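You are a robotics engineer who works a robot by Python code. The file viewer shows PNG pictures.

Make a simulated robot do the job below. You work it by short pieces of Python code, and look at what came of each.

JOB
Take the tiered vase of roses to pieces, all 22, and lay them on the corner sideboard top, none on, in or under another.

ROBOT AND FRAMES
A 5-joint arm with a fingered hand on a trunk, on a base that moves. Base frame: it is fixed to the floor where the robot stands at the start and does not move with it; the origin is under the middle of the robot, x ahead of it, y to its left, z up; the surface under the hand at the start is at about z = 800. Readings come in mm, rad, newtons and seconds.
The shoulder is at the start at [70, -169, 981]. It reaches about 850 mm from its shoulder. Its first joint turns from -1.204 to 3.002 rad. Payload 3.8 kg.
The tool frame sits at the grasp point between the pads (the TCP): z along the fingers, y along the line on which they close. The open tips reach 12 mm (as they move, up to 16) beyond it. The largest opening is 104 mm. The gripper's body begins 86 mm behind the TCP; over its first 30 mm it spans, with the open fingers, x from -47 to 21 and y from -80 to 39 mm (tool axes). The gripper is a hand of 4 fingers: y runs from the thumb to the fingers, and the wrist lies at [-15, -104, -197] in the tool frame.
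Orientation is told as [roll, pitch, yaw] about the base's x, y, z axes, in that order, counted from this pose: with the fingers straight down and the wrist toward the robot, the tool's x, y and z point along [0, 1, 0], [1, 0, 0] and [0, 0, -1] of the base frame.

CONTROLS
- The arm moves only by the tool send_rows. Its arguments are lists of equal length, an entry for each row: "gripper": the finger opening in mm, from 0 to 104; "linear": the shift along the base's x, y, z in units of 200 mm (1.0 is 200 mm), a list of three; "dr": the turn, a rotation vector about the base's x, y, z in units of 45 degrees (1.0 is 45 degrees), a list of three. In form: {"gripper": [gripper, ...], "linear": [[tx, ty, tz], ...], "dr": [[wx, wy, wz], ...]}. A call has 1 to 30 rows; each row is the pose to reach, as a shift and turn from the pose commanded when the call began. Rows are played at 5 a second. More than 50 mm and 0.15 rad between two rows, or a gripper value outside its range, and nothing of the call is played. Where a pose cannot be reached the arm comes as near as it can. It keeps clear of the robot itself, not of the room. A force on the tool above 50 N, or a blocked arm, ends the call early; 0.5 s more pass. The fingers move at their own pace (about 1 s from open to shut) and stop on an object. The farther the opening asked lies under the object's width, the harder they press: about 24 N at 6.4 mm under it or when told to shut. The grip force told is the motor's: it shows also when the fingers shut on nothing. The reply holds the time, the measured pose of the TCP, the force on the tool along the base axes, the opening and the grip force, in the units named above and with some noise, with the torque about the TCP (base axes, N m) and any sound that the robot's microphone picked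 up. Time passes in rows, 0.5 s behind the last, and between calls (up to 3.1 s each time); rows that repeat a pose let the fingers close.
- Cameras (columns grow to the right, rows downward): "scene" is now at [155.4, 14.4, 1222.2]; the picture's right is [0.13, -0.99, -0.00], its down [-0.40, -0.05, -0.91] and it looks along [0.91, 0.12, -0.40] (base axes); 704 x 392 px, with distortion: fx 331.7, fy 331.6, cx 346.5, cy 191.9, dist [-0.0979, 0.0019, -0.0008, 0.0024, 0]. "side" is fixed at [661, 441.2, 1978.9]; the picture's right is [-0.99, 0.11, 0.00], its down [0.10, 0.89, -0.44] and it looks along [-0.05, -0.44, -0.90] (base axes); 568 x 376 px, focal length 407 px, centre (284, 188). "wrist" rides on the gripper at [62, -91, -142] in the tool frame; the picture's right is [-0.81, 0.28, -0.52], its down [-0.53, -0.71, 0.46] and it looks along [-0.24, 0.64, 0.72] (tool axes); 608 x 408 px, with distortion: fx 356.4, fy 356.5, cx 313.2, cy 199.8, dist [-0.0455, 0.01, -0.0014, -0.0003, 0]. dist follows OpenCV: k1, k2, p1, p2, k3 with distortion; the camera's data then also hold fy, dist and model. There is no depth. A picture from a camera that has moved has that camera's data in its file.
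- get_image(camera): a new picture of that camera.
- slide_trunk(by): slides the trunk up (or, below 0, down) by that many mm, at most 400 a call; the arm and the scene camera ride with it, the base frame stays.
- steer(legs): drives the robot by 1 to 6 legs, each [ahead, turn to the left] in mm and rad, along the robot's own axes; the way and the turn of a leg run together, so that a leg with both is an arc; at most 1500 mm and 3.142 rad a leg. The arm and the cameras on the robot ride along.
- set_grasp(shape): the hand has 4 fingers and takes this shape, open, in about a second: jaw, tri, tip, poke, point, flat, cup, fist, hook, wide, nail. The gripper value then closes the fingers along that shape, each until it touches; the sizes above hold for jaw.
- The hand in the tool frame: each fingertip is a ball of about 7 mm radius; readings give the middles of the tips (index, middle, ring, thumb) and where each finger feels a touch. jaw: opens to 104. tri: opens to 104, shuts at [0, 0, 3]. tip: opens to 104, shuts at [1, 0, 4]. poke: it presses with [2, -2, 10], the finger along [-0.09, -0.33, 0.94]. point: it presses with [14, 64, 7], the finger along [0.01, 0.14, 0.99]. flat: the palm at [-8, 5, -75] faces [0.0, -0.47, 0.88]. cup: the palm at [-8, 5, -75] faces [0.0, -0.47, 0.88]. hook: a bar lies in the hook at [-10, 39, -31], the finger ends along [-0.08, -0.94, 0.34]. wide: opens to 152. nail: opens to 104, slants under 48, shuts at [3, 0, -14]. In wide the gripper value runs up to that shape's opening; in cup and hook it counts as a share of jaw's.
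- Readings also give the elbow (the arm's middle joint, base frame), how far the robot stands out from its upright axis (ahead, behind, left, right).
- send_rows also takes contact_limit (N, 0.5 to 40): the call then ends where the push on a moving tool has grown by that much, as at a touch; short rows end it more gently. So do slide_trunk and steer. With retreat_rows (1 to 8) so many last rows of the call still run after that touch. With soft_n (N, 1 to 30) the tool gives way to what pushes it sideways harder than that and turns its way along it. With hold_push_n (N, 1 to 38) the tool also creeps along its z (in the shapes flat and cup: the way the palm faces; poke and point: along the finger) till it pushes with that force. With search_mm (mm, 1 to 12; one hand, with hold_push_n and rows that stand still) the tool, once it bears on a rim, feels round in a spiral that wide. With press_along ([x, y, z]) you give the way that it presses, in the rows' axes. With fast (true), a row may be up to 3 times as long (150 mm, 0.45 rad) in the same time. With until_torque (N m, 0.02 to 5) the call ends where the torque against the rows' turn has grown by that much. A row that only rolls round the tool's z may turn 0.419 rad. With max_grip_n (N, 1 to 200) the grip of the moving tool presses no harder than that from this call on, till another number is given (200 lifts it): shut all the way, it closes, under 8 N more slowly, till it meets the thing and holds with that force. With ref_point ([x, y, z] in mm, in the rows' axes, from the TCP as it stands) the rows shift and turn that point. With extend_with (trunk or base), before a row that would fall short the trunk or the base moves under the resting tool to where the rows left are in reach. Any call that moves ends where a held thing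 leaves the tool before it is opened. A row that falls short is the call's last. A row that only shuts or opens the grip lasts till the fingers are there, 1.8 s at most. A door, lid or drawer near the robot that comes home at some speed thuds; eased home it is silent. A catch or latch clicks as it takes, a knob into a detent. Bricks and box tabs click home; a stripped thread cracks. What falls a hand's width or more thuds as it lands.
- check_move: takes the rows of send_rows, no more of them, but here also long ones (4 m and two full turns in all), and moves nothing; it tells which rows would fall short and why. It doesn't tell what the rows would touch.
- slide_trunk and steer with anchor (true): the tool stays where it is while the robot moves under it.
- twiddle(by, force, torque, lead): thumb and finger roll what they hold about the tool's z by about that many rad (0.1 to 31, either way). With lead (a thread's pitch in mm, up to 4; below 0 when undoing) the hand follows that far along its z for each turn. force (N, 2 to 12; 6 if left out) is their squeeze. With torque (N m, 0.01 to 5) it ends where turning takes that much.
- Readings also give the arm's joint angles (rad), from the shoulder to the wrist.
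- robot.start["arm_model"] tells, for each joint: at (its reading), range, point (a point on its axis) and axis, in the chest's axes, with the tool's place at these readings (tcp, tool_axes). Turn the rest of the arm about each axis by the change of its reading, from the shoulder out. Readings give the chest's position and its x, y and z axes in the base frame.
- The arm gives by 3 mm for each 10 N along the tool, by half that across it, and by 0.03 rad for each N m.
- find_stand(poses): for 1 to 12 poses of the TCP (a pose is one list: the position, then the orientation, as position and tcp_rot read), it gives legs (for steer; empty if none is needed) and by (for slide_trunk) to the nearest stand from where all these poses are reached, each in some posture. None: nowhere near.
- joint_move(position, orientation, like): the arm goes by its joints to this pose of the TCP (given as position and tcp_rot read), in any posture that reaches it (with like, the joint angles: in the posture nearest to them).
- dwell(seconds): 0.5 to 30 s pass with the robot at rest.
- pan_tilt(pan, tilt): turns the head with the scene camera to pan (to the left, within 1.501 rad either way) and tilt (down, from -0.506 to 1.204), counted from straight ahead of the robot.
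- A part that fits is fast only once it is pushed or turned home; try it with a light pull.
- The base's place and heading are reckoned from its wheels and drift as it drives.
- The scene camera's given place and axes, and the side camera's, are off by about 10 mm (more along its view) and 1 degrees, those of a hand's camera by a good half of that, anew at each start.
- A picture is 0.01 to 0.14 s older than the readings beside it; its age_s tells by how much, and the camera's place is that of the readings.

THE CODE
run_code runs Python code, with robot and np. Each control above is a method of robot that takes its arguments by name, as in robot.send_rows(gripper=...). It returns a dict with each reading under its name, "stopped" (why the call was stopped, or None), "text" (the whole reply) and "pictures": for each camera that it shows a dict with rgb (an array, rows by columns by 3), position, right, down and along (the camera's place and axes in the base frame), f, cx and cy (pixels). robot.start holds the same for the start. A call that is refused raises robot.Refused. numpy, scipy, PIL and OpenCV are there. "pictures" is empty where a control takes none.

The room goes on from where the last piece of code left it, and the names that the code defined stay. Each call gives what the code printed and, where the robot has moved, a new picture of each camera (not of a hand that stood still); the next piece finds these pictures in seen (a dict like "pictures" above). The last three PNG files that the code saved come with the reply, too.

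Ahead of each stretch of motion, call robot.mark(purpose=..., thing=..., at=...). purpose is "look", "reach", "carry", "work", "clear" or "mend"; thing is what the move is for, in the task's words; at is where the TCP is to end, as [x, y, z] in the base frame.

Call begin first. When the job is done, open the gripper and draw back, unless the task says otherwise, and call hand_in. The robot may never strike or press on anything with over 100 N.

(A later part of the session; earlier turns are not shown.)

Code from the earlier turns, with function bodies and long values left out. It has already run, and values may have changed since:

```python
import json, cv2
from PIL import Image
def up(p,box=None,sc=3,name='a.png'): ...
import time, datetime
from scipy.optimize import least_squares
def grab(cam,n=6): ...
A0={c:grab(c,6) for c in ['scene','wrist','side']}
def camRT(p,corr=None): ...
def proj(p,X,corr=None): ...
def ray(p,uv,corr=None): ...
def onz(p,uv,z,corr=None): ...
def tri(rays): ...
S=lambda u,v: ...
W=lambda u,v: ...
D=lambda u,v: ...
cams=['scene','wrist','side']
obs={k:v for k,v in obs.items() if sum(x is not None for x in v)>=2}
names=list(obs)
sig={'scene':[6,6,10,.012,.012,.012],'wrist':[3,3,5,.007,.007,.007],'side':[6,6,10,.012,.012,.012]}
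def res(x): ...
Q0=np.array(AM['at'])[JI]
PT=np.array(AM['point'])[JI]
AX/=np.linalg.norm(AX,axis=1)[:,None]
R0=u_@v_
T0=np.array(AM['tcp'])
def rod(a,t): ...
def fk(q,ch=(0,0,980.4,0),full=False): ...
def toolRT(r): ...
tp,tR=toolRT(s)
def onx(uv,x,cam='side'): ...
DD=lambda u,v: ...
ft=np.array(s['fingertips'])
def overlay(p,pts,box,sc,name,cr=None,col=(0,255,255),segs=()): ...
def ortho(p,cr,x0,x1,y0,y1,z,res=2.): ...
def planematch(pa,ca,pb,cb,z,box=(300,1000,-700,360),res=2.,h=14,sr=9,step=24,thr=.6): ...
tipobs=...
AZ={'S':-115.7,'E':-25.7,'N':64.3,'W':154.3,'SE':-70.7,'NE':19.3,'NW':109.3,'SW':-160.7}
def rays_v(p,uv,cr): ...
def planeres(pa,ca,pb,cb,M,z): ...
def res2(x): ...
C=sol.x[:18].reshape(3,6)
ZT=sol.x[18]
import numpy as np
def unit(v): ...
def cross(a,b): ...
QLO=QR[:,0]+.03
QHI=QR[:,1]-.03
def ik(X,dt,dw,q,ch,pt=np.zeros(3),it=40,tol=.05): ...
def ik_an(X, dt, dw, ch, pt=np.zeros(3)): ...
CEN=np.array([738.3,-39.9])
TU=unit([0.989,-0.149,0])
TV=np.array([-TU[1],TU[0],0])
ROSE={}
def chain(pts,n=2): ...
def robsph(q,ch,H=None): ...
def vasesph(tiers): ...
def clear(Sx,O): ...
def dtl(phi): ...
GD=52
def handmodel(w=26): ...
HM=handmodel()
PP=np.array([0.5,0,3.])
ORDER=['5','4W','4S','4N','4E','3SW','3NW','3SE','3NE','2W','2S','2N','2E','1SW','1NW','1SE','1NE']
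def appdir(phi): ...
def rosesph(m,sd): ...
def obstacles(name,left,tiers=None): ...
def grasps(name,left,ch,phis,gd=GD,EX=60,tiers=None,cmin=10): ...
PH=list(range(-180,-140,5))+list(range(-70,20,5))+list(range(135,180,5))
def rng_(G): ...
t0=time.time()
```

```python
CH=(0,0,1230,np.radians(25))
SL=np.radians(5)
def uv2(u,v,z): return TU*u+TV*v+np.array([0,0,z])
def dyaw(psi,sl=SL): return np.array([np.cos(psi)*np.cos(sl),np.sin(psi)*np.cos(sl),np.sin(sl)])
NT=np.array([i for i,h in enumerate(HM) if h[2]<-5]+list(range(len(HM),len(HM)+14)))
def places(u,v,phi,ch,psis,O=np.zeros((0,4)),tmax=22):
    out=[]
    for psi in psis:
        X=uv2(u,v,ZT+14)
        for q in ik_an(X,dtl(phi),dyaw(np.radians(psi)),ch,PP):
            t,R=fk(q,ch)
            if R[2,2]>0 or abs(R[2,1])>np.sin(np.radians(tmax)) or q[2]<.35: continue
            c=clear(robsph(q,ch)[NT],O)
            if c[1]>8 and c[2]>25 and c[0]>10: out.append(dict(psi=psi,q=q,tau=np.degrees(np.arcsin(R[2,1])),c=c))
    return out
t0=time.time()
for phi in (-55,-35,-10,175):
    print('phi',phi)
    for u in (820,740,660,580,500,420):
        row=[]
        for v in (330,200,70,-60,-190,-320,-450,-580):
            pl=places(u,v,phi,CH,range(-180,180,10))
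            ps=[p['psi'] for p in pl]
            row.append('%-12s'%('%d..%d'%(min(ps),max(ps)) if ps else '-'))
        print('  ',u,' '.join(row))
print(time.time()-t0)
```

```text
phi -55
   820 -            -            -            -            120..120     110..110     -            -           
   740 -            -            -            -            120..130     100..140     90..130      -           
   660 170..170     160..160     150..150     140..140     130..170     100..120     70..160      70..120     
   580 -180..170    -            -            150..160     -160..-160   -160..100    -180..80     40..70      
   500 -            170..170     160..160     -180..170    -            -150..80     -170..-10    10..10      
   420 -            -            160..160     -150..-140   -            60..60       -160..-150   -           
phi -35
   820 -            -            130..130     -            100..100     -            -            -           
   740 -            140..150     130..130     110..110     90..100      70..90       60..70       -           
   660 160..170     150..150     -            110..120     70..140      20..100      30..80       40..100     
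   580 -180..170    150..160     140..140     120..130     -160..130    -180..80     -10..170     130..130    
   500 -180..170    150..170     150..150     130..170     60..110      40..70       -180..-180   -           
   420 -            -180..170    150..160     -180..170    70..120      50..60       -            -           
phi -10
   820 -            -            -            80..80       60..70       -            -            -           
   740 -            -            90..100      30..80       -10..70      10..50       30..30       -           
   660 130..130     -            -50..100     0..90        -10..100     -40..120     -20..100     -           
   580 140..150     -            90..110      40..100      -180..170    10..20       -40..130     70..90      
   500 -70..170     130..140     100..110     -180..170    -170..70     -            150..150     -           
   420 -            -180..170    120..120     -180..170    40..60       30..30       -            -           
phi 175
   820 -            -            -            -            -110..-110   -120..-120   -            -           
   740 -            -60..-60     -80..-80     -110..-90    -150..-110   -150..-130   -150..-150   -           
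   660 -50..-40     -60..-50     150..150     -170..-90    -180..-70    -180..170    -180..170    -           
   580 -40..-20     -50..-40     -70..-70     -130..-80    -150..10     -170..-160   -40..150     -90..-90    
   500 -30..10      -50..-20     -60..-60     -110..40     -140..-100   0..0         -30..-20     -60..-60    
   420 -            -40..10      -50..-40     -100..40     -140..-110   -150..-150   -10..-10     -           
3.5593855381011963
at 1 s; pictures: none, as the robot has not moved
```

```python
robot.mark(purpose='reach',thing='tiered vase of roses',at=[589,106,1504])
r=robot.slide_trunk(by=250); print(r['text'])
r=robot.steer(legs=[[0,0.42]]); print(r['text'])
r=robot.pan_tilt(pan=-0.62,tilt=0.80); print(r['text'])
```

```text
time: 4.3
position: [580.0, -144.7, 1503.8]
tcp_rot: [0.001, 0.0, 0.001]
force: [0.7, -0.5, -0.1]
torque: [-0.05, 0.0, 0.0]
gripper_width: 103.8
gripper_force: 0.0
shape: tip
fingertips: [[0.8, 57.8, 1.9], [-9.4, -2.5, -46.9], [-25.2, -6.4, -54.8], [0.4, -60.0, 1.5]]
joint angles: [2.238, -0.017, 0.0, 0.419, 0.0, -2.012, 0.017]
elbow: [316.0, -163.8, 1464.2]
trunk travel left (down, up): [-683.0, 257.0]
robot x, y, heading: [4.0, -1.3, -0.004]
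stands out: [647.0, 272.0, 309.0, 309.0]
chest position: [-0.2, 0.0, 1230.7]
chest axes: [[1.0, 0.0, 0.0005], [0.0, 1.0, 0.0001], [-0.0005, -0.0001, 1.0]]
head pan, tilt: [0.134, 0.417]
time: 6.3
position: [588.8, 101.3, 1503.8]
tcp_rot: [0.001, 0.001, 0.414]
force: [0.2, 0.0, 0.4]
torque: [0.0, 0.04, 0.02]
gripper_width: 103.8
gripper_force: 0.1
shape: tip
fingertips: [[0.8, 57.8, 1.9], [-9.4, -2.5, -46.9], [-25.2, -6.4, -54.8], [0.4, -60.0, 1.5]]
joint angles: [2.239, -0.017, 0.0, 0.417, 0.0, -2.011, 0.017]
elbow: [356.6, -21.2, 1465.3]
trunk travel left (down, up): [-683.0, 257.0]
robot x, y, heading: [-0.6, 0.1, 0.415]
stands out: [648.0, 272.0, 309.0, 309.0]
chest position: [0.6, 1.1, 1230.4]
chest axes: [[0.9159, 0.4014, -0.0001], [-0.4014, 0.9159, -0.0003], [0.0, 0.0003, 1.0]]
head pan, tilt: [0.134, 0.417]
time: 7.8
position: [589.9, 99.6, 1503.5]
tcp_rot: [0.001, 0.001, 0.413]
force: [-0.3, -0.3, 0.1]
torque: [-0.03, -0.03, -0.01]
gripper_width: 103.8
gripper_force: 0.0
shape: tip
fingertips: [[0.8, 57.8, 1.9], [-9.4, -2.5, -46.9], [-25.2, -6.4, -54.8], [0.4, -60.0, 1.5]]
joint angles: [2.241, -0.017, 0.0, 0.415, 0.0, -2.011, 0.017]
elbow: [357.0, -23.5, 1465.0]
trunk travel left (down, up): [-683.0, 257.0]
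robot x, y, heading: [-0.6, 0.1, 0.415]
stands out: [648.0, 272.0, 309.0, 309.0]
chest position: [0.6, 0.7, 1230.4]
chest axes: [[0.9159, 0.4013, -0.0001], [-0.4013, 0.9159, 0.0001], [0.0001, -0.0001, 1.0]]
head pan, tilt: [-0.621, 0.799]
at 8 s; pictures: scene, wrist, side
```

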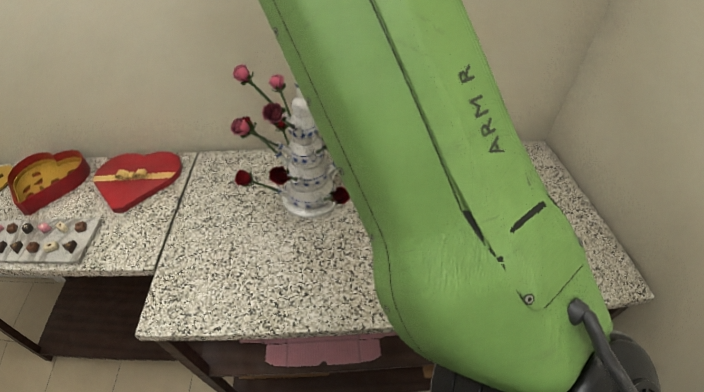

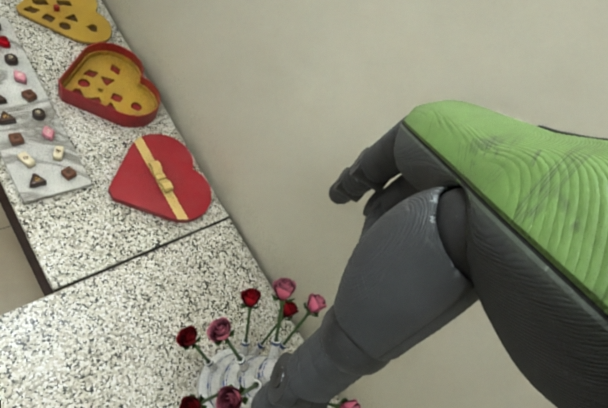

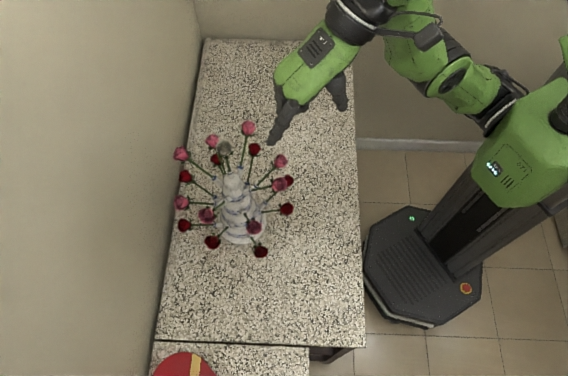

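```python
A2={c:grab(c,3) for c in cams}
src='''
VIEWS=[]
def addview(cam,p,old=False):
    v=dict(cam=cam,p=p,old=old or cam=='side',stems={},pts=[],fix=[]); VIEWS.append(v); return v
def vpose(v,par):
    R,t=camRT(v['p'],par['C'][v['cam']])
    if v['old']:
        Rz=rod([0,0,1],par['o'][2]); t=Rz@t+np.r_[par['o'][:2],0]; R=R@Rz.T
    p=dict(v['p']); p['position']=t; p['right'],p['down'],p['along']=R; return p
def green(rgb):
    f=rgb.astype(np.float32); return (f[...,1]-.5*(f[...,0]+f[...,2]))/(f.sum(-1)/3+25)
def stempts(p,m,sd,ls=np.arange(10,76,5.),win=4.,g=None):
    g=green(p['rgb']) if g is None else g; out=[]; R,t=camRT(p); Hh,Ww=g.shape
    for l in ls:
        X=m+sd*l; z=(X-t)@R[2]
        if z<40: continue
        c=(X-t)@R.T
        if np.hypot(c[0],c[1])>1.3*z: continue
        a=proj(p,X); d=proj(p,X+sd*2)-proj(p,X-sd*2); sc=p['f']/z
        if np.linalg.norm(d)<.35*4*sc: continue
        d=unit(d); n=np.array([-d[1],d[0]]); hw=(2.75+win)*sc+3
        o=np.linspace(-hw,hw,61); al=np.linspace(-2,2,5)*np.linalg.norm(proj(p,X+sd)-a)
        uv=(a+o[None,:,None]*n+al[:,None,None]*d).astype(np.float32)
        if uv.min()<1 or uv[...,0].max()>Ww-2 or uv[...,1].max()>Hh-2: continue
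        pr=cv2.remap(g,uv[...,0],uv[...,1],cv2.INTER_LINEAR).mean(0); k=pr.argmax()
        bg=np.percentile(pr,20)
        if pr[k]-bg<.07 or pr[k]<.12: continue
        th=bg+(pr[k]-bg)*.5; i=k; j=k
        while i>0 and pr[i]>th: i-=1
        while j<60 and pr[j]>th: j+=1
        if pr[i]>th or pr[j]>th: continue
        lo=np.interp(th,[pr[i],pr[i+1]],o[i:i+2]); hi=np.interp(th,[pr[j],pr[j-1]],[o[j],o[j-1]])
        if not (3*sc<hi-lo<np.hypot(7*sc,3)): continue
        if min(pr[max(i-4,0)],pr[min(j+4,60)])<bg-.12: continue
        out.append((l,a+n*(lo+hi)/2,(hi-lo)/sc,(lo+hi)/2/sc))
    return out
RN=list(ROSE)
def nominal(vp,name):
    cen=vp[:2]
    if name=='5': m=np.r_[cen,vp[11]]; return m,np.array([0,0,1.]),np.array([1.,0,0]),np.array([0,1.,0])
    t=int(name[0]); a=np.radians(AZ[name[1:]])+vp[2]; e=np.array([np.cos(a),np.sin(a),0]); z=np.array([0,0,1.])
    m=np.r_[cen,vp[6+t]]+e*vp[2+t]; tl=vp[12]
    return m,e*np.sin(tl)+z*np.cos(tl),e*np.cos(tl)-z*np.sin(tl),np.array([-e[1],e[0],0])
def stemline(par,name):
    m,sd,e1,e2=nominal(par['v'],name); d=par['r'][RN.index(name)]
    a=m+e1*(d[0]+(par['v'][13] if name!='5' else 0))+e2*d[1]; b=m+sd*80+e1*(d[2]+(par['v'][13] if name!='5' else 0))+e2*d[3]
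    return a,unit(b-a)
def unpack(x):
    return dict(C=dict(zip(cams,x[:18].reshape(3,6))),o=x[18:21],z=x[21],v=x[22:36],r=x[36:].reshape(-1,4))
PAIRS=[]
def bares(x):
    par=unpack(x); r=[np.concatenate([par['C'][c]/np.array(sig[c]) for c in cams]),par['o']/[4,4,.01],[(par['z']-800)/5],(par['v']-VP0)/([10,10,.05]+[4]*9+[.05,2])]
    w=np.tile([.8,.8,1.5,2.],(17,1)); w[-1]=[2,2,4,4]; r.append((par['r']/w).ravel())
    L={n:stemline(par,n) for n in RN}; PV=[vpose(v,par) for v in VIEWS]
    for v,p in zip(VIEWS,PV):
        t=p['position']
        for n,(nd,dist,sg) in v['stems'].items():
            d=nd@np.array([p['right'],p['down'],p['along']]); a,sd=L[n]; nn=unit(cross(sd,a-t)); r.append((d@nn)*dist/sg)
        for n,uv,sg in v['pts']:
            m=nominal(par['v'],n[1:])[0] if n[0]=='m' else L[n[1:]][0]+L[n[1:]][1]*106
            r.append((proj(p,m)-uv)/sg)
        for X,uv,sg in v['fix']: r.append((proj(v['p'],X,par['C'][v['cam']])-uv)/sg)
    for i,j,nd,uv,sg in PAIRS:
        p=PV[i]; d=nd@np.array([p['right'],p['down'],p['along']]); t=p['position']
        r.append(((proj(PV[j],t+d*((par['z']-t[2])/d[:,2])[:,None])-uv)/sg).ravel())
    return np.concatenate(r)
def camdirs(p,uv):
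    _,d=rays_v(p,uv,None); d=d@camRT(p)[0].T; return d/np.linalg.norm(d,axis=1)[:,None]
def measure(v,left,win=4.):
    par=unpack(XB); p=vpose(v,par); g=green(p['rgb']); v['stems']={}; rep={}
    for n in left:
        m,sd=stemline(par,n); o=stempts(p,m,sd,g=g,win=win)
        if len(o)<3: continue
        l=np.array([k[0] for k in o]); e=np.array([k[3] for k in o]); ok=np.abs(e-np.median(e))<1.6
        if ok.sum()<3: continue
        o=[k for k,b in zip(o,ok) if b]; dist=np.linalg.norm(m+sd*45-p['position'])
        v['stems'][n]=(camdirs(p,[k[1] for k in o]),dist,np.hypot(.25,dist*.0011)*np.sqrt(len(o)/2.5))
        rep[n]=(len(o),round(float(np.median(e)),1))
    return rep
def pair(i,j,thr=.6,nmax=25,**kw):
    par=unpack(XB); M=planematch(vpose(VIEWS[i],par),None,vpose(VIEWS[j],par),None,par['z'],thr=thr,**kw)
    if len(M)<4: return 0
    e=np.array([m[3] for m in M]); med=np.median(e,0); M=[m for m,k in zip(M,e) if np.linalg.norm(k-med)<5]
    if len(M)>nmax: M=[M[k] for k in np.linspace(0,len(M)-1,nmax).astype(int)]
    if len(M)<4: return 0
    PAIRS.append((i,j,camdirs(VIEWS[i]['p'],[m[0] for m in M]),np.array([m[1] for m in M]),.8)); return len(M),med[:2].round(1)
def solve(verbose=True):
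    global XB,CEN,ZT,COV
    so=least_squares(bares,XB,loss='soft_l1',x_scale='jac',max_nfev=8); XB=so.x; par=unpack(XB)
    COV=np.linalg.inv(so.jac.T@so.jac); CEN=par['v'][:2].copy(); ZT=par['z']
    for n in RN: ROSE[n]=stemline(par,n)
    if verbose:
        for c in cams: print(c,par['C'][c])
        print('o',par['o'],'z',par['z'],'v',par['v'],'rms',np.sqrt(np.mean(so.fun**2)),'sd',np.sqrt(np.diag(COV))[[21,22,23,32]])
'''
exec(src)
VP0=np.r_[738.3,-39.9,0,84,71.5,62.7,54,866,930.5,994.5,1059.5,1127.6,np.radians(43.6),0]
XB=np.r_[C.ravel(),0,0,0,801,VP0,np.zeros(68)]
for i,c in enumerate(cams):
    v=addview(c,A0[c],True)
    v['pts']=[(n,obs[n][i],.6 if n[0]=='m' else 1.5) for n in names if obs[n][i] is not None]
    v['fix']=[(tR@ft[k]+tp,uv,1. if c=='wrist' else .5) for k,uv in tipobs[c]]
for c in ('scene','wrist'): addview(c,A2[c])
for v in VIEWS: print(v['cam'],measure(v,RN,win=6))
for i,j in [(0,1),(0,2),(1,2),(3,0),(3,2),(4,2),(4,0),(4,3)]: print(i,j,pair(i,j,thr=.55))
t0=time.time(); solve(); print(time.time()-t0)
for v in VIEWS: print(v['cam'],measure(v,RN,win=3))
solve(); print(unpack(XB)['r'].round(1).T)
```

```text
scene {'4S': (11, 1.5), '4E': (13, 0.7), '4N': (4, -0.4), '4W': (9, -0.3), '3SE': (4, 0.6), '3NE': (3, 4.4), '3NW': (10, -0.5), '3SW': (7, 0.9), '2S': (9, 2.0), '2N': (9, -0.9), '2W': (9, -0.7), '1SE': (5, 1.0), '1NE': (3, -6.8), '1NW': (14, -0.4), '1SW': (8, 1.2), '5': (14, -1.6)}
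wrist {'4S': (11, 0.9), '4E': (14, 0.6), '4N': (14, -0.5), '4W': (7, -1.3), '3SE': (10, 0.6), '3NE': (6, 0.2), '3NW': (8, -0.7), '3SW': (7, -0.4), '2S': (14, 1.2), '2E': (14, 0.8), '2N': (14, -0.7), '2W': (14, -1.6), '1SE': (14, 0.5), '1NW': (9, -1.3), '1SW': (10, -0.5), '5': (7, -2.0)}
side {'4S': (14, -0.1), '4E': (14, -0.2), '4N': (11, -0.9), '4W': (7, -0.2), '3NE': (11, 0.4), '3SW': (13, -0.7), '2S': (7, -0.1), '2E': (5, -0.1), '1NE': (4, -0.1), '5': (7, 0.3)}
scene {'4N': (11, 4.5), '3NE': (4, 6.4), '3NW': (5, 2.5), '3SW': (3, 4.1), '2N': (7, 4.5), '1NE': (5, 6.3), '1NW': (12, 2.5)}
wrist {'4N': (7, 4.0), '4W': (9, -6.2), '3NE': (14, 6.9), '3NW': (11, -0.7), '2N': (14, 3.9), '2W': (8, -5.8), '1NE': (8, 6.8), '1NW': (12, -1.9)}
0 1 (25, array([-0.1,  0.1]))
0 2 (25, array([-0.2, -0. ]))
1 2 (19, array([-0.1, -0.1]))
3 0 (25, array([-2.2,  4.3]))
3 2 (25, array([-2.5,  3.8]))
4 2 (25, array([-1.5,  6. ]))
4 0 (25, array([-1. ,  5.4]))
4 3 (25, array([1.7, 0.5]))
scene [ 10.8911  -0.5827 -14.8889   0.0026  -0.0084   0.0003]
wrist [-0.4254 -2.8843  4.6748 -0.0069  0.0057  0.003 ]
side [ 2.2398  1.6503 -1.9575 -0.0067  0.0012  0.0063]
o [ 0.8787 -1.8396 -0.0041] z 801.0251748119681 v [ 738.9503  -43.8931    0.0011   84.1857   71.9936   62.5836   54.268   866.851   930.447   994.4502 1059.4296 1127.8114    0.7525    0.8577] rms 0.6123075952768787 sd [0.9526 0.7897 0.8247 0.6397]
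1.9004590511322021
scene {'4S': (12, 0.1), '4E': (13, 0.1), '4N': (5, -0.2), '4W': (11, -0.0), '3SE': (4, 0.1), '3NW': (11, 0.1), '3SW': (11, -0.9), '2S': (9, 0.1), '2E': (6, 0.8), '2N': (9, -0.1), '2W': (9, 0.0), '1SE': (7, 0.3), '1NW': (14, 0.1), '1SW': (8, 0.1), '5': (14, 0.0)}
wrist {'4S': (13, 0.0), '4E': (14, 0.1), '4N': (14, -0.0), '4W': (8, -0.1), '3SE': (11, 0.0), '3NE': (6, -0.4), '3NW': (9, 0.1), '3SW': (9, -0.0), '2S': (14, 0.1), '2E': (14, 0.1), '2N': (14, 0.0), '2W': (14, -0.1), '1SE': (14, -0.0), '1NW': (10, 0.1), '1SW': (11, -0.0), '5': (9, 0.3)}
side {'4S': (14, -0.5), '4E': (14, -0.1), '4N': (11, 0.1), '4W': (8, -0.4), '3NE': (11, -0.5), '3SW': (14, -0.7), '2S': (7, -0.3), '2E': (5, 0.0), '1NE': (4, 0.0), '5': (8, -0.0)}
scene {'4N': (11, 0.5), '3NE': (8, 0.2), '3NW': (6, -0.4), '3SW': (6, 0.1), '2N': (8, 0.8), '1NE': (5, 0.8), '1NW': (13, 0.1)}
wrist {'4N': (6, 0.1), '4W': (8, -0.3), '3NE': (14, 0.1), '3NW': (13, -0.2), '2N': (14, 0.3), '2W': (7, 0.0), '1NE': (9, 0.9), '1NW': (13, -0.4)}
scene [ 10.8745  -0.6709 -14.9765   0.0029  -0.0105  -0.0009]
wrist [-0.1628 -2.8225  4.6859 -0.0051  0.0033  0.001 ]
side [ 3.9724  1.05   -1.9443 -0.0068  0.0031  0.0046]
o [ 0.0846  0.8597 -0.0087] z 800.298091509262 v [ 738.6511  -46.2891   -0.0071   84.2126   72.0117   62.739    54.3894  866.4362  930.0211  994.3444 1059.2472 1127.5505    0.7474    1.293 ] rms 0.3800643770972272 sd [0.9304 0.7674 0.6771 0.6347]
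[[ 0.   0.2 -0.1 -0.   0.1 -0.1  0.1 -0.2  0.2  0.1 -0.2 -0.2  0.1 -0.1  0.1  0.1 -0.1]
 [ 0.4 -0.2  0.   0.3 -0.  -0.3  0.1  0.2 -0.1 -0.2 -0.3  0.3 -0.1 -0.3  0.2  0.2  0.9]
 [-0.1 -0.3 -0.3  0.2 -0.2 -0.4 -0.5  0.2  0.1  0.3  0.2  0.5  0.1 -0.3  0.2  0.2 -1.8]
 [-0.6  0.   0.1  0.  -0.1 -0.3  0.2  0.3  0.2 -0.3 -0.   0.2  0.1  0.5  0.3  0.5  3. ]]
at 8 s; pictures: none, as the robot has not moved
```

```python
par=unpack(XB); pS=vpose(VIEWS[2],par); pC=vpose(VIEWS[3],par)
cs=[onz(pS,np.array(uv)/2.5-.5,ZT) for uv in [(515,95),(880,100),(913,867),(388,850)]]
print(np.array(cs).round(0)); print(np.array([onz(pC,uv,ZT) for uv in [(543,142),(652,296),(135,335),(197,152)]]).round(0))
TV=unit(cs[3]-cs[0]+cs[2]-cs[1]); TU=np.array([TV[1],-TV[0],0])
WALLU=(cs[0]+cs[3])@TU/2; FRONTU=(cs[1]+cs[2])@TU/2; LEFTV=(cs[2]+cs[3])@TV/2; RIGHTV=(cs[0]+cs[1])@TV/2
print(TU,WALLU,FRONTU,LEFTV,RIGHTV,TU[:2]@CEN,TV[:2]@CEN)
MR={t:(par['v'][2+t],par['v'][6+t]) for t in (1,2,3,4)}
CH=(0.6,0.7,1230.4,0.413)
src='''
def rodv(a,t):
    K=np.array([[0,-a[2],a[1]],[a[2],0,-a[0]],[-a[1],a[0],0]]); return np.eye(3)+np.sin(t)[:,None,None]*K+(1-np.cos(t))[:,None,None]*(K@K)
def fkv(Q,ch):
    N=len(Q); R=np.tile(rod([0,0,1],ch[3]),(N,1,1)); t=np.tile(np.array(ch[:3],float),(N,1)); P=[]
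    for i in range(5):
        P.append(R@PT[i]+t); Ri=rodv(AX[i],Q[:,i]-Q0[i]); t=t+np.einsum('nij,nj->ni',R,PT[i]-Ri@PT[i]); R=R@Ri
    return R@T0+t,R@R0,np.stack(P,1)
def sphv(Q,ch,H=None):
    H=HM if H is None else H
    t,R,P=fkv(Q,ch); l=np.linspace(0,1,7)[None,:,None]
    Xs=np.concatenate([np.einsum('nij,kj->nki',R,H[:,:3])+t[:,None],P[:,2:3]+(P[:,3:4]-P[:,2:3])*l,P[:,1:2]+(P[:,2:3]-P[:,1:2])*l],1)
    return Xs,np.r_[H[:,3],np.full(7,48.),np.full(7,55.)]
AT=unit(R0.T@AX[4])
def ikpose(X,Rs,ch,pt):
    Rb=rod([0,0,1],ch[3]); sh=np.array(ch[:3])+Rb@np.array([69.9,-169.5,0])
    Wp=(X+Rs@(np.array([-15.02,-104.5,-197.29])-pt)-sh)@Rb; a=(Rs@AT)@Rb; xw=Rs[...,0]@Rb
    L1=np.hypot(339.6,29.6);L2=np.hypot(283.45,29.6);o1=np.arctan2(29.6,339.6);o2=np.arctan2(29.6,283.45)
    ce=((Wp**2).sum(-1)-L1**2-L2**2)/(2*L1*L2); ok=np.abs(ce)<1
    q3=np.arccos(np.clip(ce,-1,1))+o1+o2; px=29.6+L2*np.sin(q3-o2); pz=339.6+L2*np.cos(q3-o2)
    sn=-Wp[...,1]/pz; ok&=np.abs(sn)<1; q2=np.arcsin(np.clip(sn,-1,1))
    q1=np.arctan2(Wp[...,0],-Wp[...,2])-np.arctan2(px,pz*np.cos(q2)); q1=(q1+2.2)%(2*np.pi)-2.2
    nrm=np.stack([np.sin(q2)*np.sin(q1),np.cos(q2),-np.sin(q2)*np.cos(q1)],-1); f=(nrm*a).sum(-1)
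    ex=np.stack([np.cos(q1),0*q1,np.sin(q1)],-1); ez=np.cross(nrm,ex)
    q4=(np.arctan2((a*ex).sum(-1),(a*ez).sum(-1))-q3+np.pi)%(2*np.pi)-np.pi
    q5=np.arctan2((np.cross(nrm,xw)*a).sum(-1),(nrm*xw).sum(-1))
    return np.stack([q1,q2,q3,q4,q5],-1),f,ok
def placecands(dt,X,dw,ch,pt,tmax=20):
    # dt: tool direction with no y part; X, dw: arrays (N,3). tau: lean of the closing line
    taus=np.radians(np.linspace(-tmax,tmax,9)); Ft=np.array([dt,[0,1,0],cross(dt,[0,1,0])])
    h=np.cross(dw,[0,0,1.]); h/=np.linalg.norm(h,axis=1)[:,None]; w=np.cross(h,dw); out=[]
    sg=np.sign(dt[0]) if abs(dt[0])>1e-6 else 1
    Y=(sg*h)[:,None]*np.cos(taus)[None,:,None]+w[:,None]*np.sin(taus)[None,:,None]; Dw=np.broadcast_to(dw[:,None],Y.shape)
    Rs=np.stack([Dw,Y,np.cross(Dw,Y)],-1)@Ft
    Q,f,ok=ikpose(X[:,None],Rs,ch,pt)
    ok&=(Q>QLO+.05).all(-1)&(Q<QHI-.05).all(-1)&(Q[...,2]>.45)&(Q[...,1]<1.15)&(Rs[...,2,2]<0)
    i,j=np.where((f[:,:-1]*f[:,1:]<=0)&ok[:,:-1]&ok[:,1:]); a=(f[i,j]/(f[i,j]-f[i,j+1]))[:,None]
    return i,Q[i,j]*(1-a)+Q[i,j+1]*a,np.degrees(taus[j]+a[:,0]*(taus[1]-taus[0]))
def clearv(Xs,rad,O):
    from scipy.spatial.distance import cdist
    N,K,_=Xs.shape; u=Xs@TU; v=Xs@TV
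    d=np.full((N,K),1e4) if not len(O) else (cdist(Xs.reshape(-1,3),O[:,:3])-O[:,3]).min(1).reshape(N,K)-rad
    return d,np.hypot(np.maximum(FRONTU-u,0),np.maximum(Xs[...,2]-ZT,0))-rad,np.minimum(WALLU-u,v-RIGHTV)-rad
'''
exec(src)
PH=list(range(-180,-160,5))+list(range(-60,15,5))+list(range(155,180,5))
UU,VV,PS=np.meshgrid(np.arange(410,860,15.),np.arange(-640,380,15.),np.radians(np.arange(-180,180,7.5)),indexing='ij')
XP=UU.reshape(-1,1)*TU+VV.reshape(-1,1)*TV+[0,0,ZT+14]; DW=dyaw(PS.ravel()[:,None],SL*np.ones((PS.size,1)))[...,0].T
def ontable(X,mg): return (X@TU>FRONTU+mg)&(X@TU<WALLU-mg)&(X@TV>RIGHTV+mg)&(X@TV<LEFTV-mg)
okk=ontable(XP+DW*54,55)&ontable(XP-DW*100,30); XP=XP[okk]; DW=DW[okk]
PC={}; t0=time.time()
for phi in PH:
    i,Q,tau=placecands(dtl(phi),XP,DW,CH,PP)
    Xs,rad=sphv(Q,CH); _,dt_,dw_=clearv(Xs,rad,[]); g=(dt_[:,NT].min(1)>8)&(dw_.min(1)>40)
    PC[phi]=dict(X=XP[i][g],d=DW[i][g],Q=Q[g],tau=tau[g]); print(phi,g.sum(),end='; ')
print(time.time()-t0)
k=PC[-35]; t_,R_=fk(k['Q'][100],CH); print(t_+R_@PP,k['X'][100],R_@dtl(-35),k['d'][100])
for i,name in enumerate(ORDER):
    G=grasps(name,ORDER[i:],CH,PH,cmin=12)
    print(name,' '.join('%d(%d|%.1f%s)'%(g['phi'],g['c'].min(),g['q'][4],'!' if g['jump']>.6 else '') for g in G))
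```

```text
[[ 827. -844.  800.]
 [ 254. -766.  800.]
 [ 432.  356.  800.]
 [ 998.  273.  800.]]
[[ 821. -832.  800.]
 [ 264. -753.  800.]
 [ 430.  355.  800.]
 [ 998.  276.  800.]]
[ 0.9881 -0.154   0.    ] 945.9045083370873 370.82493404938623 420.89564450029184 -712.0331500994322 736.9689967714124 68.00568468743964
-180 5412; -175 5856; -170 6387; -165 6960; -60 1633; -55 2397; -50 3013; -45 3469; -40 3841; -35 4132; -30 4315; -25 4587; -20 4926; -15 5341; -10 5832; -5 6362; 0 6981; 5 7620; 10 8108; 155 4085; 160 4290; 165 4440; 170 4696; 175 5024; 12.611154317855835
[ 428.2622 -304.5332  814.1757] [ 428.2073 -304.571   814.2981] [0.1297 0.9877 0.0873] [0.13   0.9877 0.0872]
5 -170(17|-1.2) -165(26|-1.2) -50(45|1.2) -45(43|1.3) -40(38|1.4) -35(34|1.5) -35(42|-2.7) -30(30|1.6) -30(35|-2.6) -25(26|1.6) -25(23|-2.5) -20(20|1.7) -20(13|-2.4) -15(14|1.8)
4W -60(35|0.5) -55(33|0.7) -50(29|0.8) -45(23|1.0) -40(19|1.1) -35(16|1.2)
4S -50(39|2.6!) -45(35|2.6) -40(30|2.5) -35(25|2.5) -35(22|-1.7) -30(20|2.5) -30(19|-1.6) -25(13|2.5) -25(15|-1.5)
4N -35(40|0.6!) -30(32|0.7) -25(25|0.8) -20(18|0.9) -15(12|1.0)
4E -180(16|-1.1) -175(23|-1.0) -170(30|-1.0) -165(36|-1.0) -30(24|1.7) -25(24|1.8) -20(24|1.8) -15(23|1.9) -10(22|2.0) -5(20|2.1) 0(18|2.1) 5(16|2.2) 10(14|2.3)
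3SW -60(38|1.6!) -55(30|1.6) -50(22|1.7) -45(14|1.7)
3NW -60(41|-0.3) -55(41|-0.1) -50(41|0.1) -45(41|0.3) -40(41|0.4) -35(41|0.5) -30(41|0.6) -25(41|0.7) -20(35|0.8) -15(29|0.9) -10(24|1.0) -5(18|1.1) 0(12|1.1)
3SE -180(42|-0.4) -175(41|-0.4) -170(41|-0.4) -170(41|2.0) -165(41|-0.4) -165(41|2.0) -60(32|-2.1) -55(27|-2.0) -50(21|-2.0) -45(15|-1.9)
3NE -180(30|-1.5) -175(31|-1.5) -170(32|-1.5) -15(40|1.4) -10(37|1.5) -5(33|1.5) 0(29|1.6) 5(25|1.7) 10(21|1.8) 155(23|-1.8) 160(24|-1.7) 165(26|-1.7) 170(28|-1.6) 175(29|-1.6)
2W -60(41|0.4) -55(41|0.6) -50(41|0.7) -45(36|0.8) -40(30|0.9) -35(20|1.0)
2S -55(41|-1.8!) -50(41|2.5) -50(41|-1.7) -45(41|2.4) -45(38|-1.6) -40(41|2.4) -35(41|2.4) -30(25|2.4)
2N -35(41|0.6) -30(41|0.7) -25(41|0.8) -20(41|0.9) -15(40|1.0) -10(37|1.1) -5(33|1.1) 0(29|1.2) 5(25|1.3) 10(21|1.3)
2E -180(42|-1.0) -175(39|-1.0) -170(35|-0.9) -25(35|1.8) -20(34|1.9) -15(33|2.0) -10(32|2.1) -5(29|2.1) 0(26|2.2) 5(23|2.3) 10(19|2.4) 165(26|-1.1) 170(40|-1.1) 175(41|-1.0)
1SW -60(41|1.3) -55(41|1.4) -50(41|1.4) -45(41|1.5) -40(26|1.5)
1NW -180(15|-2.3) -175(35|-2.2) -170(41|-2.2) -165(41|-2.2) -60(41|-0.3) -55(41|-0.1) -50(41|0.1) -45(41|0.2) -40(41|0.3) -35(41|0.5) -30(41|0.6) -25(41|0.7) -20(41|0.8) -15(40|0.8) -10(37|0.9) -5(33|1.0) 0(29|1.0) 5(25|1.1) 10(21|1.1)
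1SE -175(41|-0.3) -170(41|-0.3) -165(41|-0.3) -50(41|2.2) -45(41|2.3) -40(41|2.4) -35(41|2.4) -30(41|2.5) -25(41|2.5) -20(41|2.6) -15(40|2.7) -10(37|2.8) -5(24|2.9)
1NE -180(42|-1.5) -5(33|1.6) 0(29|1.6) 5(25|1.7) 10(21|1.8) 155(14|-1.8) 160(28|-1.7) 165(39|-1.7) 170(40|-1.6) 175(41|-1.6)
at 8 s; pictures: none, as the robot has not moved
```

```python
from scipy.spatial.distance import cdist
BR={4:32,3:40,2:50,1:62}
SEQ=['5','F','4W','4S','4N','4E','T4','3SW','3NW','3SE','3NE','T3','2W','2S','2N','2E','T2','1SW','1NW','1SE','1NE']
def vstate(left,skip=None):
    tiers=[1]+[int(k[1]) for k in left if k[0]=='T' and k!=skip]+([5] if 'F' in left and skip!='F' else [])
    O=[vasesph(tiers),np.array([np.r_[CEN+64*np.array([np.cos(a),np.sin(a)]),ZT+2,13] for a in np.arange(0,6.28,.3)])]
    O+=[rosesph(*ROSE[k]) for k in left if k in ROSE and k!=skip]
    return np.vstack(O)
EZ=np.array([0,0,1.]); EY=np.array([0,1.,0])
def tiergrasps(name,left):
    O=vstate(left,name); out=[]
    if name=='F':
        X=np.r_[CEN,1110]
        for phi in range(-85,-30,5):
            for q in ik_an(X,dtl(phi),EZ,CH,PP):
                c=clear(robsph(q,CH,handmodel(34)),O)
                if min(c)>12: out.append(dict(q=q,vt=dtl(phi),c=np.array(c),phi=phi,h=68))
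        return out
    t=int(name[1]); X=np.r_[CEN,MR[t][1]-36]; H=handmodel(2*BR[t]+18)
    for g0 in np.arange(4)*90+(19 if t%2==0 else 64):
        for dg in (-12,-6,0,6,12):
            a=np.radians(g0+dg); dw=np.array([np.cos(a),np.sin(a),0])
            for q in ik_an(X,EY,dw,CH,PP):
                _,R=fk(q,CH); c=clear(robsph(q,CH,H),O)
                if R[2,2]<-.6 and min(c)>8: out.append(dict(q=q,vt=R.T@EZ,c=np.array(c),phi=(g0+dg,round(np.degrees(np.arcsin(R[2,0])))),h=30))
    return out
TG={}
for k in ['F','T4','T3','T2']:
    TG[k]=tiergrasps(k,SEQ[SEQ.index(k):]); print(k,[(str(g['phi']),int(g['c'].min()),round(float(g['q'][4]),1)) for g in TG[k]])
RG={}
for i,name in enumerate(SEQ):
    if name not in ROSE: continue
    left=SEQ[i:]; tiers=[1]+[int(k[1]) for k in left if k[0]=='T']+([5] if 'F' in left else [])
    RG[name]=[g for g in grasps(name,[k for k in left if k in ROSE],CH,PH,tiers=tiers,cmin=15) if g['jump']<.5]
    print(name,' '.join('%d(%d|%.1f)'%(g['phi'],g['c'].min(),g['q'][4]) for g in RG[name]))
```

```text
F [('-85', 44, 0.4), ('-80', 43, 0.6), ('-75', 43, 0.7), ('-70', 43, 0.9), ('-65', 35, 1.0), ('-60', 27, 1.1), ('-55', 20, 1.2), ('-55', 22, -2.9), ('-50', 14, 1.3), ('-50', 12, -2.8)]
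T4 [('(np.int64(7), -9)', 18, 0.1), ('(np.int64(13), -13)', 17, -0.1), ('(np.int64(19), -18)', 17, -0.2), ('(np.int64(25), -22)', 17, -0.3), ('(np.int64(31), -27)', 19, -0.4)]
T3 [('(np.int64(52), -50)', 16, -0.8), ('(np.int64(322), 27)', 19, 1.1), ('(np.int64(328), 19)', 17, 1.0), ('(np.int64(334), 14)', 17, 0.8), ('(np.int64(340), 9)', 17, 0.7), ('(np.int64(346), 4)', 19, 0.5)]
T2 [('(np.int64(7), -9)', 20, 0.1), ('(np.int64(13), -13)', 18, 0.0), ('(np.int64(19), -17)', 17, -0.1), ('(np.int64(25), -21)', 18, -0.2), ('(np.int64(31), -26)', 21, -0.4)]
5 -170(17|-1.2) -165(26|-1.2) -50(45|1.2) -45(43|1.3) -40(38|1.4) -35(34|1.5) -35(42|-2.7) -30(30|1.6) -30(35|-2.6) -25(26|1.6) -25(23|-2.5) -20(20|1.7)
4W -60(35|0.5) -55(33|0.7) -50(29|0.8) -45(23|1.0) -40(19|1.1) -35(16|1.2)
4S -45(35|2.6) -40(30|2.5) -35(25|2.5) -30(20|2.5) -30(19|-1.6) -25(15|-1.5)
4N -30(41|0.7) -25(41|0.8) -20(41|0.9) -15(40|1.0) -10(37|1.0) -5(33|1.1) 0(29|1.2) 5(25|1.3) 10(21|1.3)
4E -180(42|-1.1) -175(41|-1.0) -170(41|-1.0) -165(41|-1.0) -25(24|1.8) -20(24|1.8) -15(23|1.9) -10(22|2.0) -5(20|2.1) 0(18|2.1) 5(16|2.2) 170(30|-1.1) 175(41|-1.1)
3SW -50(22|1.7)
3NW -60(41|-0.3) -55(41|-0.1) -50(41|0.1) -45(41|0.3) -40(41|0.4) -35(41|0.5) -30(41|0.6) -25(41|0.7) -20(35|0.8) -15(29|0.9) -10(24|1.0) -5(18|1.1)
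3SE -180(42|-0.4) -175(41|-0.4) -170(41|-0.4) -170(41|2.0) -165(41|-0.4) -165(41|2.0) -60(32|-2.1) -55(27|-2.0) -50(21|-2.0) -45(15|-1.9)
3NE -180(30|-1.5) -175(31|-1.5) -170(32|-1.5) -15(40|1.4) -10(37|1.5) -5(33|1.5) 0(29|1.6) 5(25|1.7) 10(21|1.8) 155(23|-1.8) 160(24|-1.7) 165(26|-1.7) 170(28|-1.6) 175(29|-1.6)
2W -60(41|0.4) -55(41|0.6) -50(41|0.7) -45(36|0.8) -40(30|0.9) -35(20|1.0)
2S -45(41|2.4) -45(38|-1.6) -40(41|2.4) -35(41|2.4) -30(25|2.4)
2N -30(41|0.7) -25(41|0.8) -20(41|0.9) -15(40|1.0) -10(37|1.1) -5(33|1.1) 0(29|1.2) 5(25|1.3) 10(21|1.3)
2E -180(42|-1.0) -175(39|-1.0) -170(35|-0.9) -25(35|1.8) -20(34|1.9) -15(33|2.0) -10(32|2.1) -5(29|2.1) 0(26|2.2) 5(23|2.3) 10(19|2.4) 165(26|-1.1) 170(40|-1.1) 175(41|-1.0)
1SW -60(41|1.3) -55(41|1.4) -50(41|1.4) -45(41|1.5) -40(26|1.5)
1NW -180(15|-2.3) -175(35|-2.2) -170(41|-2.2) -165(41|-2.2) -60(41|-0.3) -55(41|-0.1) -50(41|0.1) -45(41|0.2) -40(41|0.3) -35(41|0.5) -30(41|0.6) -25(41|0.7) -20(41|0.8) -15(40|0.8) -10(37|0.9) -5(33|1.0) 0(29|1.0) 5(25|1.1) 10(21|1.1)
1SE -175(41|-0.3) -170(41|-0.3) -165(41|-0.3) -50(41|2.2) -45(41|2.3) -40(41|2.4) -35(41|2.4) -30(41|2.5) -25(41|2.5) -20(41|2.6) -15(40|2.7) -10(37|2.8)
1NE -5(33|1.6) 0(29|1.6) 5(25|1.7) 10(21|1.8) 160(28|-1.7) 165(39|-1.7) 170(40|-1.6) 175(41|-1.6)
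at 8 s; pictures: none, as the robot has not moved
```

```python
WQ=np.array([1.5,1.5,1.,.8,.7])
def jd(A,B): return np.sqrt((((A-B)*WQ)**2).sum(-1))
STL=100
def laid(X,d,stl=None):
    stl=STL if stl is None else stl
    return np.array([np.r_[X+d*54,21],np.r_[X+d*38,18]]+[np.r_[X+d*l,4] for l in np.linspace(-stl,20,11)])
FR={'F':24,'T4':62,'T3':71,'T2':80}
def stood(k,X):
    c=np.r_[X[:2],ZT]
    if k=='F': return np.array([np.r_[c+[0,0,z],r] for z,r in ((10,24),(35,23),(65,10),(80,9))])
    r=FR[k]; return np.array([np.r_[c+[0,0,35],35]]+[np.r_[c+[(r-20)*np.cos(a),(r-20)*np.sin(a),z],20] for a in np.arange(0,6.28,.5236) for z in (15,55)])
TSEL={'F':1,'T4':1,'T3':4,'T2':1}
CAND={}
for k in TSEL:
    g=TG[k][TSEL[k]]; Xs_=[];Qs=[]
    for u in np.arange(450,860,25.):
        for v in np.arange(-620,350,25.):
            X_=uv2(u,v,ZT+g['h'])
            if not ontable(X_,FR[k]+35): continue
            for q in ik_an(X_,g['vt'],EZ,CH,PP):
                if q[2]>.45 and q[1]<1.15 and (q>QLO+.05).all() and (q<QHI-.05).all(): Xs_.append(X_);Qs.append(q)
    Qs=np.array(Qs); n=len(Qs)
    CAND[k]=dict(G=[dict(g,qa=g['q'],qe=g['q'])],gi=np.zeros(n,int),X=np.array(Xs_),d=np.zeros((n,3)),Q=Qs,pen=np.zeros(n)); print(k,n)
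for k,G in RG.items():
    parts=[(np.full(len(PC[g['phi']]['Q']),i),PC[g['phi']],g) for i,g in enumerate(G)]
    pen=np.concatenate([.02*np.maximum(np.abs(p['tau'])-10,0)+.03*max(0,-g['phi']-40)*(g['phi']>-90)+.03*max(0,30-g['c'].min())+.03*max(0,12-g['own']) for _,p,g in parts])
    CAND[k]=dict(G=G,gi=np.concatenate([p[0] for p in parts]),pen=pen,**{f:np.concatenate([p[1][f] for p in parts]) for f in ('X','d','Q')})
VS={k:vstate(SEQ[i+1:]) for i,k in enumerate(SEQ)}
HMS={k:(handmodel(22) if k in ROSE else handmodel(34 if k=='F' else 2*BR[int(k[1])]+18)) for k in SEQ}
def shape(k,c): C_=CAND[k]; return laid(C_['X'][c],C_['d'][c]) if k in ROSE else stood(k,C_['X'][c])
def sd_(A,B): return (cdist(A[:,:3],B[:,:3])-A[:,3:4]-B[:,3]).min()
_cache={}
def info(k,c):
    if (k,c) not in _cache:
        C_=CAND[k]; sh=shape(k,c); ok=sd_(sh,VS[k])>28; hp=None
        if ok:
            hp=robsph(C_['Q'][c],CH,HMS[k]); ok=sd_(hp,VS[k])>28
        _cache[k,c]=(ok,sh,hp)
    return _cache[k,c]
for k in SEQ:
    for g in CAND[k]['G']: g['S']=np.vstack([robsph(g[x],CH,HMS[k]) for x in ('q','qa')])
def best(k,sol,noise=0,gap=20,rs=np.random):
    i=SEQ.index(k); C_=CAND[k]; QA=np.array([g['qa'] for g in C_['G']])[C_['gi']]; QE=np.array([g['qe'] for g in C_['G']])[C_['gi']]
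    cost=C_['pen']+jd(QE,C_['Q'])
    if i>0 and SEQ[i-1] in sol: cost=cost+jd(QA,CAND[SEQ[i-1]]['Q'][sol[SEQ[i-1]]])
    if i+1<len(SEQ):
        n=SEQ[i+1]; cost=cost+(jd(C_['Q'],CAND[n]['G'][CAND[n]['gi'][sol[n]]]['qa']) if n in sol else np.min([jd(C_['Q'],g['qa']) for g in CAND[n]['G']],0))
    true=cost.copy()
    if noise: cost=cost+noise*np.sin(C_['X']@rs.randn(3)/120+rs.rand()*6)
    early=[info(j,sol[j])[1] for j in SEQ[:i] if j in sol]; late=[j for j in SEQ[i+1:] if j in sol]
    E=np.vstack(early) if early else np.array([[0,0,-1e4,1.]]); A=np.vstack([E,VS[k][VS[k][:,2]<ZT+80]]+[info(j,sol[j])[1] for j in late])
    Lp=np.vstack([np.array([[0,0,-1e4,1.]])]+[info(j,sol[j])[2]+[0,0,0,10] for j in late]+[CAND[j]['G'][CAND[j]['gi'][sol[j]]]['S']+[0,0,0,22] for j in late]); Lp=Lp[Lp[:,2]-Lp[:,3]<ZT+95]
    gok=np.array([sd_(g['S'],E)>22 for g in C_['G']]); ok=gok[C_['gi']]
    gx=np.arange(150,1050,5.); gy=np.arange(-900,420,5.); occ=np.zeros((len(gx),len(gy)),np.uint8)
    for a in A: cv2.circle(occ,(int(round((a[1]+900)/5)),int(round((a[0]-150)/5))),int(a[3]/5),1,-1)
    DT=cv2.distanceTransform(1-occ,cv2.DIST_L2,5)*5
    for l,r in (((54,21),(-STL,4),(-60,4),(-20,4),(15,4)) if k in ROSE else ((0,FR[k]),)):
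        P=C_['X']+C_['d']*l; ok&=DT[np.round((P[:,0]-150)/5).astype(int),np.round((P[:,1]+900)/5).astype(int)]>r+gap-3
    idx=np.where(ok)[0]
    for c in idx[np.argsort(cost[idx])][:1500]:
        o,sh,hp=info(k,c)
        if o and sd_(sh,A)>gap and sd_(hp,E)>10 and sd_(sh,Lp)>0: return c
    return None
def total(sol):
    T=0;q=None
    for k in SEQ:
        C_=CAND[k];c=sol[k];g=C_['G'][C_['gi'][c]]
        T+=C_['pen'][c]+jd(g['qe'],C_['Q'][c])+(0 if q is None else jd(q,g['qa'])); q=C_['Q'][c]
    return T
t0=time.time(); rs=np.random.RandomState(0); BEST=None
while time.time()-t0<50:
    sol={}; order=['T2','T3','T4']+[k for k in rs.permutation(SEQ) if k[0]!='T']
    for k in order:
        c=best(k,sol,.3,rs=rs)
        if c is None: break
        sol[k]=c
    print(len(sol),end=' ')
    if len(sol)==len(SEQ):
        T=total(sol); print('(%.1f)'%T,end=' ')
        if BEST is None or T<BEST[0]: BEST=(T,dict(sol))
```

```text
F 349
T4 333
T3 309
T2 315
18 21 (61.6) 20 21 (60.2) 21 (63.2) 21 (65.5) 8 19 21 (61.2) 21 (62.6) 18 21 (62.1) 21 (63.3) 20 21 (63.6) 21 (65.9) 21 (63.5) 21 (67.4) 21 (65.6) 21 (64.8) 21 (62.9) 21 (64.2) 21 (66.7) 21 (67.1) 21 (63.3) 9 8 21 (67.5) 21 (60.8) 21 (63.4) 21 (62.9) 21 (65.9) 21 (63.1) 21 (65.9) 21 (69.4) 20 11 21 (67.9) 21 (66.3) 21 (61.2) 21 (66.3) 21 (65.6) 21 (61.6) 21 (65.7) 21 (61.8) 21 (69.9) 21 (61.1) 21 (60.6) 21 (65.2) 21 (63.3) 21 (67.7) 21 (65.5) 21 (65.8) 21 (65.4) 21 (64.3) 21 (65.4) 20 21 (60.3) 21 (63.0) 21 (60.0) 17 19 21 (73.1) 21 (66.6) 21 (64.4) 20 21 (63.4) 18 20 21 (65.4) 19 21 (65.0) 21 (63.4) 21 (63.6) 7 21 (62.3) 21 (64.4) 21 (64.6) 16 21 (64.4) 20 20 21 (62.8) 19 21 (69.1) 3 20 21 (64.6) 21 (63.1) 21 (62.7) 21 (62.9) 21 (61.1) 21 (65.0) 21 (61.4) 21 (64.2) 19 21 (63.7) 17 21 (64.1) 20 21 (69.0) 21 (66.2)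 21 (62.9) 21 (64.7) 21 (63.4) 21 (66.0) 11 21 (63.4) 21 (64.6) 21 (70.8) 21 (63.1) 21 (66.0) 19 21 (69.2) 21 (61.6) 16 21 (61.8) 21 (61.2) 21 (63.5) 17 21 (62.8) 21 (65.7) 12 21 (64.7) 21 (61.9) 9 21 (67.5) 20 21 (66.4) 21 (69.2) 21 (60.7) 21 (66.9) 11 21 (61.5) 20 21 (63.1) 21 (64.8) 21 (65.9) 21 (62.9) 21 (60.6) 19 21 (63.4) 20 21 (64.5) 21 (65.9) 21 (64.0) 21 (64.2) 21 (66.9) 21 (66.0) 10 21 (67.5) 21 (67.9) 21 (60.6)
at 8 s; pictures: none, as the robot has not moved
```

```python
def refine(sol,secs,free,gap=22):
    t0=time.time(); cur=dict(sol); T=total(cur)
    while time.time()-t0<secs:
        s2=dict(cur); k0=rs.choice(free); X0=CAND[k0]['X'][cur[k0]]
        near=sorted(free,key=lambda k:np.linalg.norm(CAND[k]['X'][cur[k]]-X0))[:rs.randint(1,5)]
        rem=list(set(near+list(rs.choice(free,rs.randint(0,3)))))
        for k in rem: del s2[k]
        for k in rs.permutation(rem):
            c=best(k,s2,rs.choice([0,.1,.25]),gap=gap,rs=rs)
            if c is None: break
            s2[k]=c
        if len(s2)==len(SEQ) and total(s2)<T+.05*rs.rand(): cur=s2;T=total(cur)
    return cur,T
SOL,T=refine(BEST[1],80,SEQ); print(T)
def drawlayout(sol,name='lay.png'):
    par=unpack(XB); im,G=ortho(vpose(VIEWS[2],par),None,200,1020,-860,400,ZT,1.); im=(im*.5+110).astype(np.uint8).copy()
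    f=lambda X:(int(400-X[1]),int(1020-X[0]))
    for k,c in sol.items():
        for a in shape(k,c): cv2.circle(im,f(a),int(a[3]),(200,0,0) if k in ROSE else (0,0,200),1)
        cv2.putText(im,k,f(CAND[k]['X'][c]),0,.55,(0,0,0),2)
    cv2.circle(im,f(CEN),77,(0,0,200),2); Image.fromarray(im).save(name)
drawlayout(SOL)
for k in SEQ:
    C_=CAND[k];c=SOL[k];g=C_['G'][C_['gi'][c]]; print(k,g['phi'],g['q'].round(2),C_['Q'][c].round(2),C_['X'][c].round(0),round(jd(g['qe'],C_['Q'][c]),2))
```

```text
57.200236337477676
5 -30 [ 0.74  0.45  1.95 -1.59  1.56] [ 0.46  0.9   0.72 -1.58  1.13] [ 561. -523.  814.] 1.57
F -80 [ 1.03  0.35  1.48 -1.89  0.57] [ 0.05  0.58  2.12 -1.82  1.36] [ 557. -158.  868.] 1.74
4W -40 [ 0.2   0.55  2.2  -0.89  1.08] [-0.22  0.85  1.93 -1.42  0.52] [ 549. -308.  814.] 1.13
4S -40 [-0.    1.07  1.6   0.24  2.54] [ 0.04  0.91  1.3  -1.82  1.16] [ 507. -484.  814.] 2.25
4N -5 [ 0.82  0.26  1.61 -1.42  1.12] [ 0.67 -0.25  1.15 -1.5  -0.53] [558. 237. 814.] 1.42
4E 175 [ 0.96  0.34  1.35 -1.4  -1.09] [ 0.58 -0.1   1.33 -1.4  -0.53] [621. 151. 814.] 1.21
T4 (np.int64(13), -13) [ 0.87  0.31  1.46 -1.7  -0.06] [ 0.59  0.79  0.82 -1.31  0.85] [ 692. -432.  830.] 1.28
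3SW -50 [-0.15  1.09  1.82  0.12  1.67] [-0.32  0.93  1.9  -1.72  0.73] [ 476. -388.  814.] 2.14
3NW -10 [ 0.33  0.29  1.91 -0.82  0.99] [ 0.29  0.08  1.79 -1.54 -0.02] [573.  37. 814.] 0.82
3SE -180 [ 0.48  0.54  1.75 -1.07 -0.38] [ 0.62  0.66  0.74 -0.68  0.56] [ 803. -333.  814.] 1.27
3NE -5 [ 0.91  0.32  1.23 -1.39  1.55] [ 0.55  0.91  0.55 -1.04  1.26] [ 663. -554.  814.] 1.35
T3 (np.int64(340), 9) [ 0.72  0.34  1.47 -1.6   0.67] [-0.09  0.3   2.23 -1.54  0.75] [499. -47. 830.] 1.44
2W -40 [-0.01  0.47  2.02 -0.52  0.94] [-0.21  0.94  1.73 -1.17  0.61] [ 601. -362.  814.] 1.04
2S -40 [-0.05  0.83  1.4   0.35  2.38] [ 0.07  1.04  0.75 -0.96  0.91] [ 555. -658.  814.] 1.77
2N -5 [ 0.65  0.23  1.43 -1.1   1.14] [ 0.49 -0.18  1.49 -1.67 -0.47] [532. 165. 814.] 1.38
2E 175 [ 0.8   0.33  1.18 -1.07 -1.03] [ 0.75 -0.26  0.97 -1.2  -0.7 ] [610. 274. 814.] 1.04
T2 (np.int64(13), -13) [ 0.67  0.29  1.36 -1.4   0.01] [ 0.49  0.6   1.23 -1.35  0.55] [ 719. -259.  830.] 0.67
1SW -60 [-0.23  0.79  1.73  0.1   1.29] [-0.34  1.11  1.1  -1.12  0.83] [ 496. -649.  814.] 1.38
1NW -20 [ 0.28  0.18  1.69 -0.77  0.75] [ 0.28  0.45  1.68 -1.59  0.39] [ 619. -152.  814.] 0.77
1SE -170 [ 0.48  0.49  1.43 -1.02 -0.29] [ 0.7   0.03  1.03 -1.01  0.16] [724. 135. 814.] 0.9
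1NE 0 [ 0.8   0.29  0.93 -0.92  1.62] [ 0.91  0.04  0.62 -0.78  0.16] [771. 143. 814.] 1.06
at 8 s; pictures: lay.png
```

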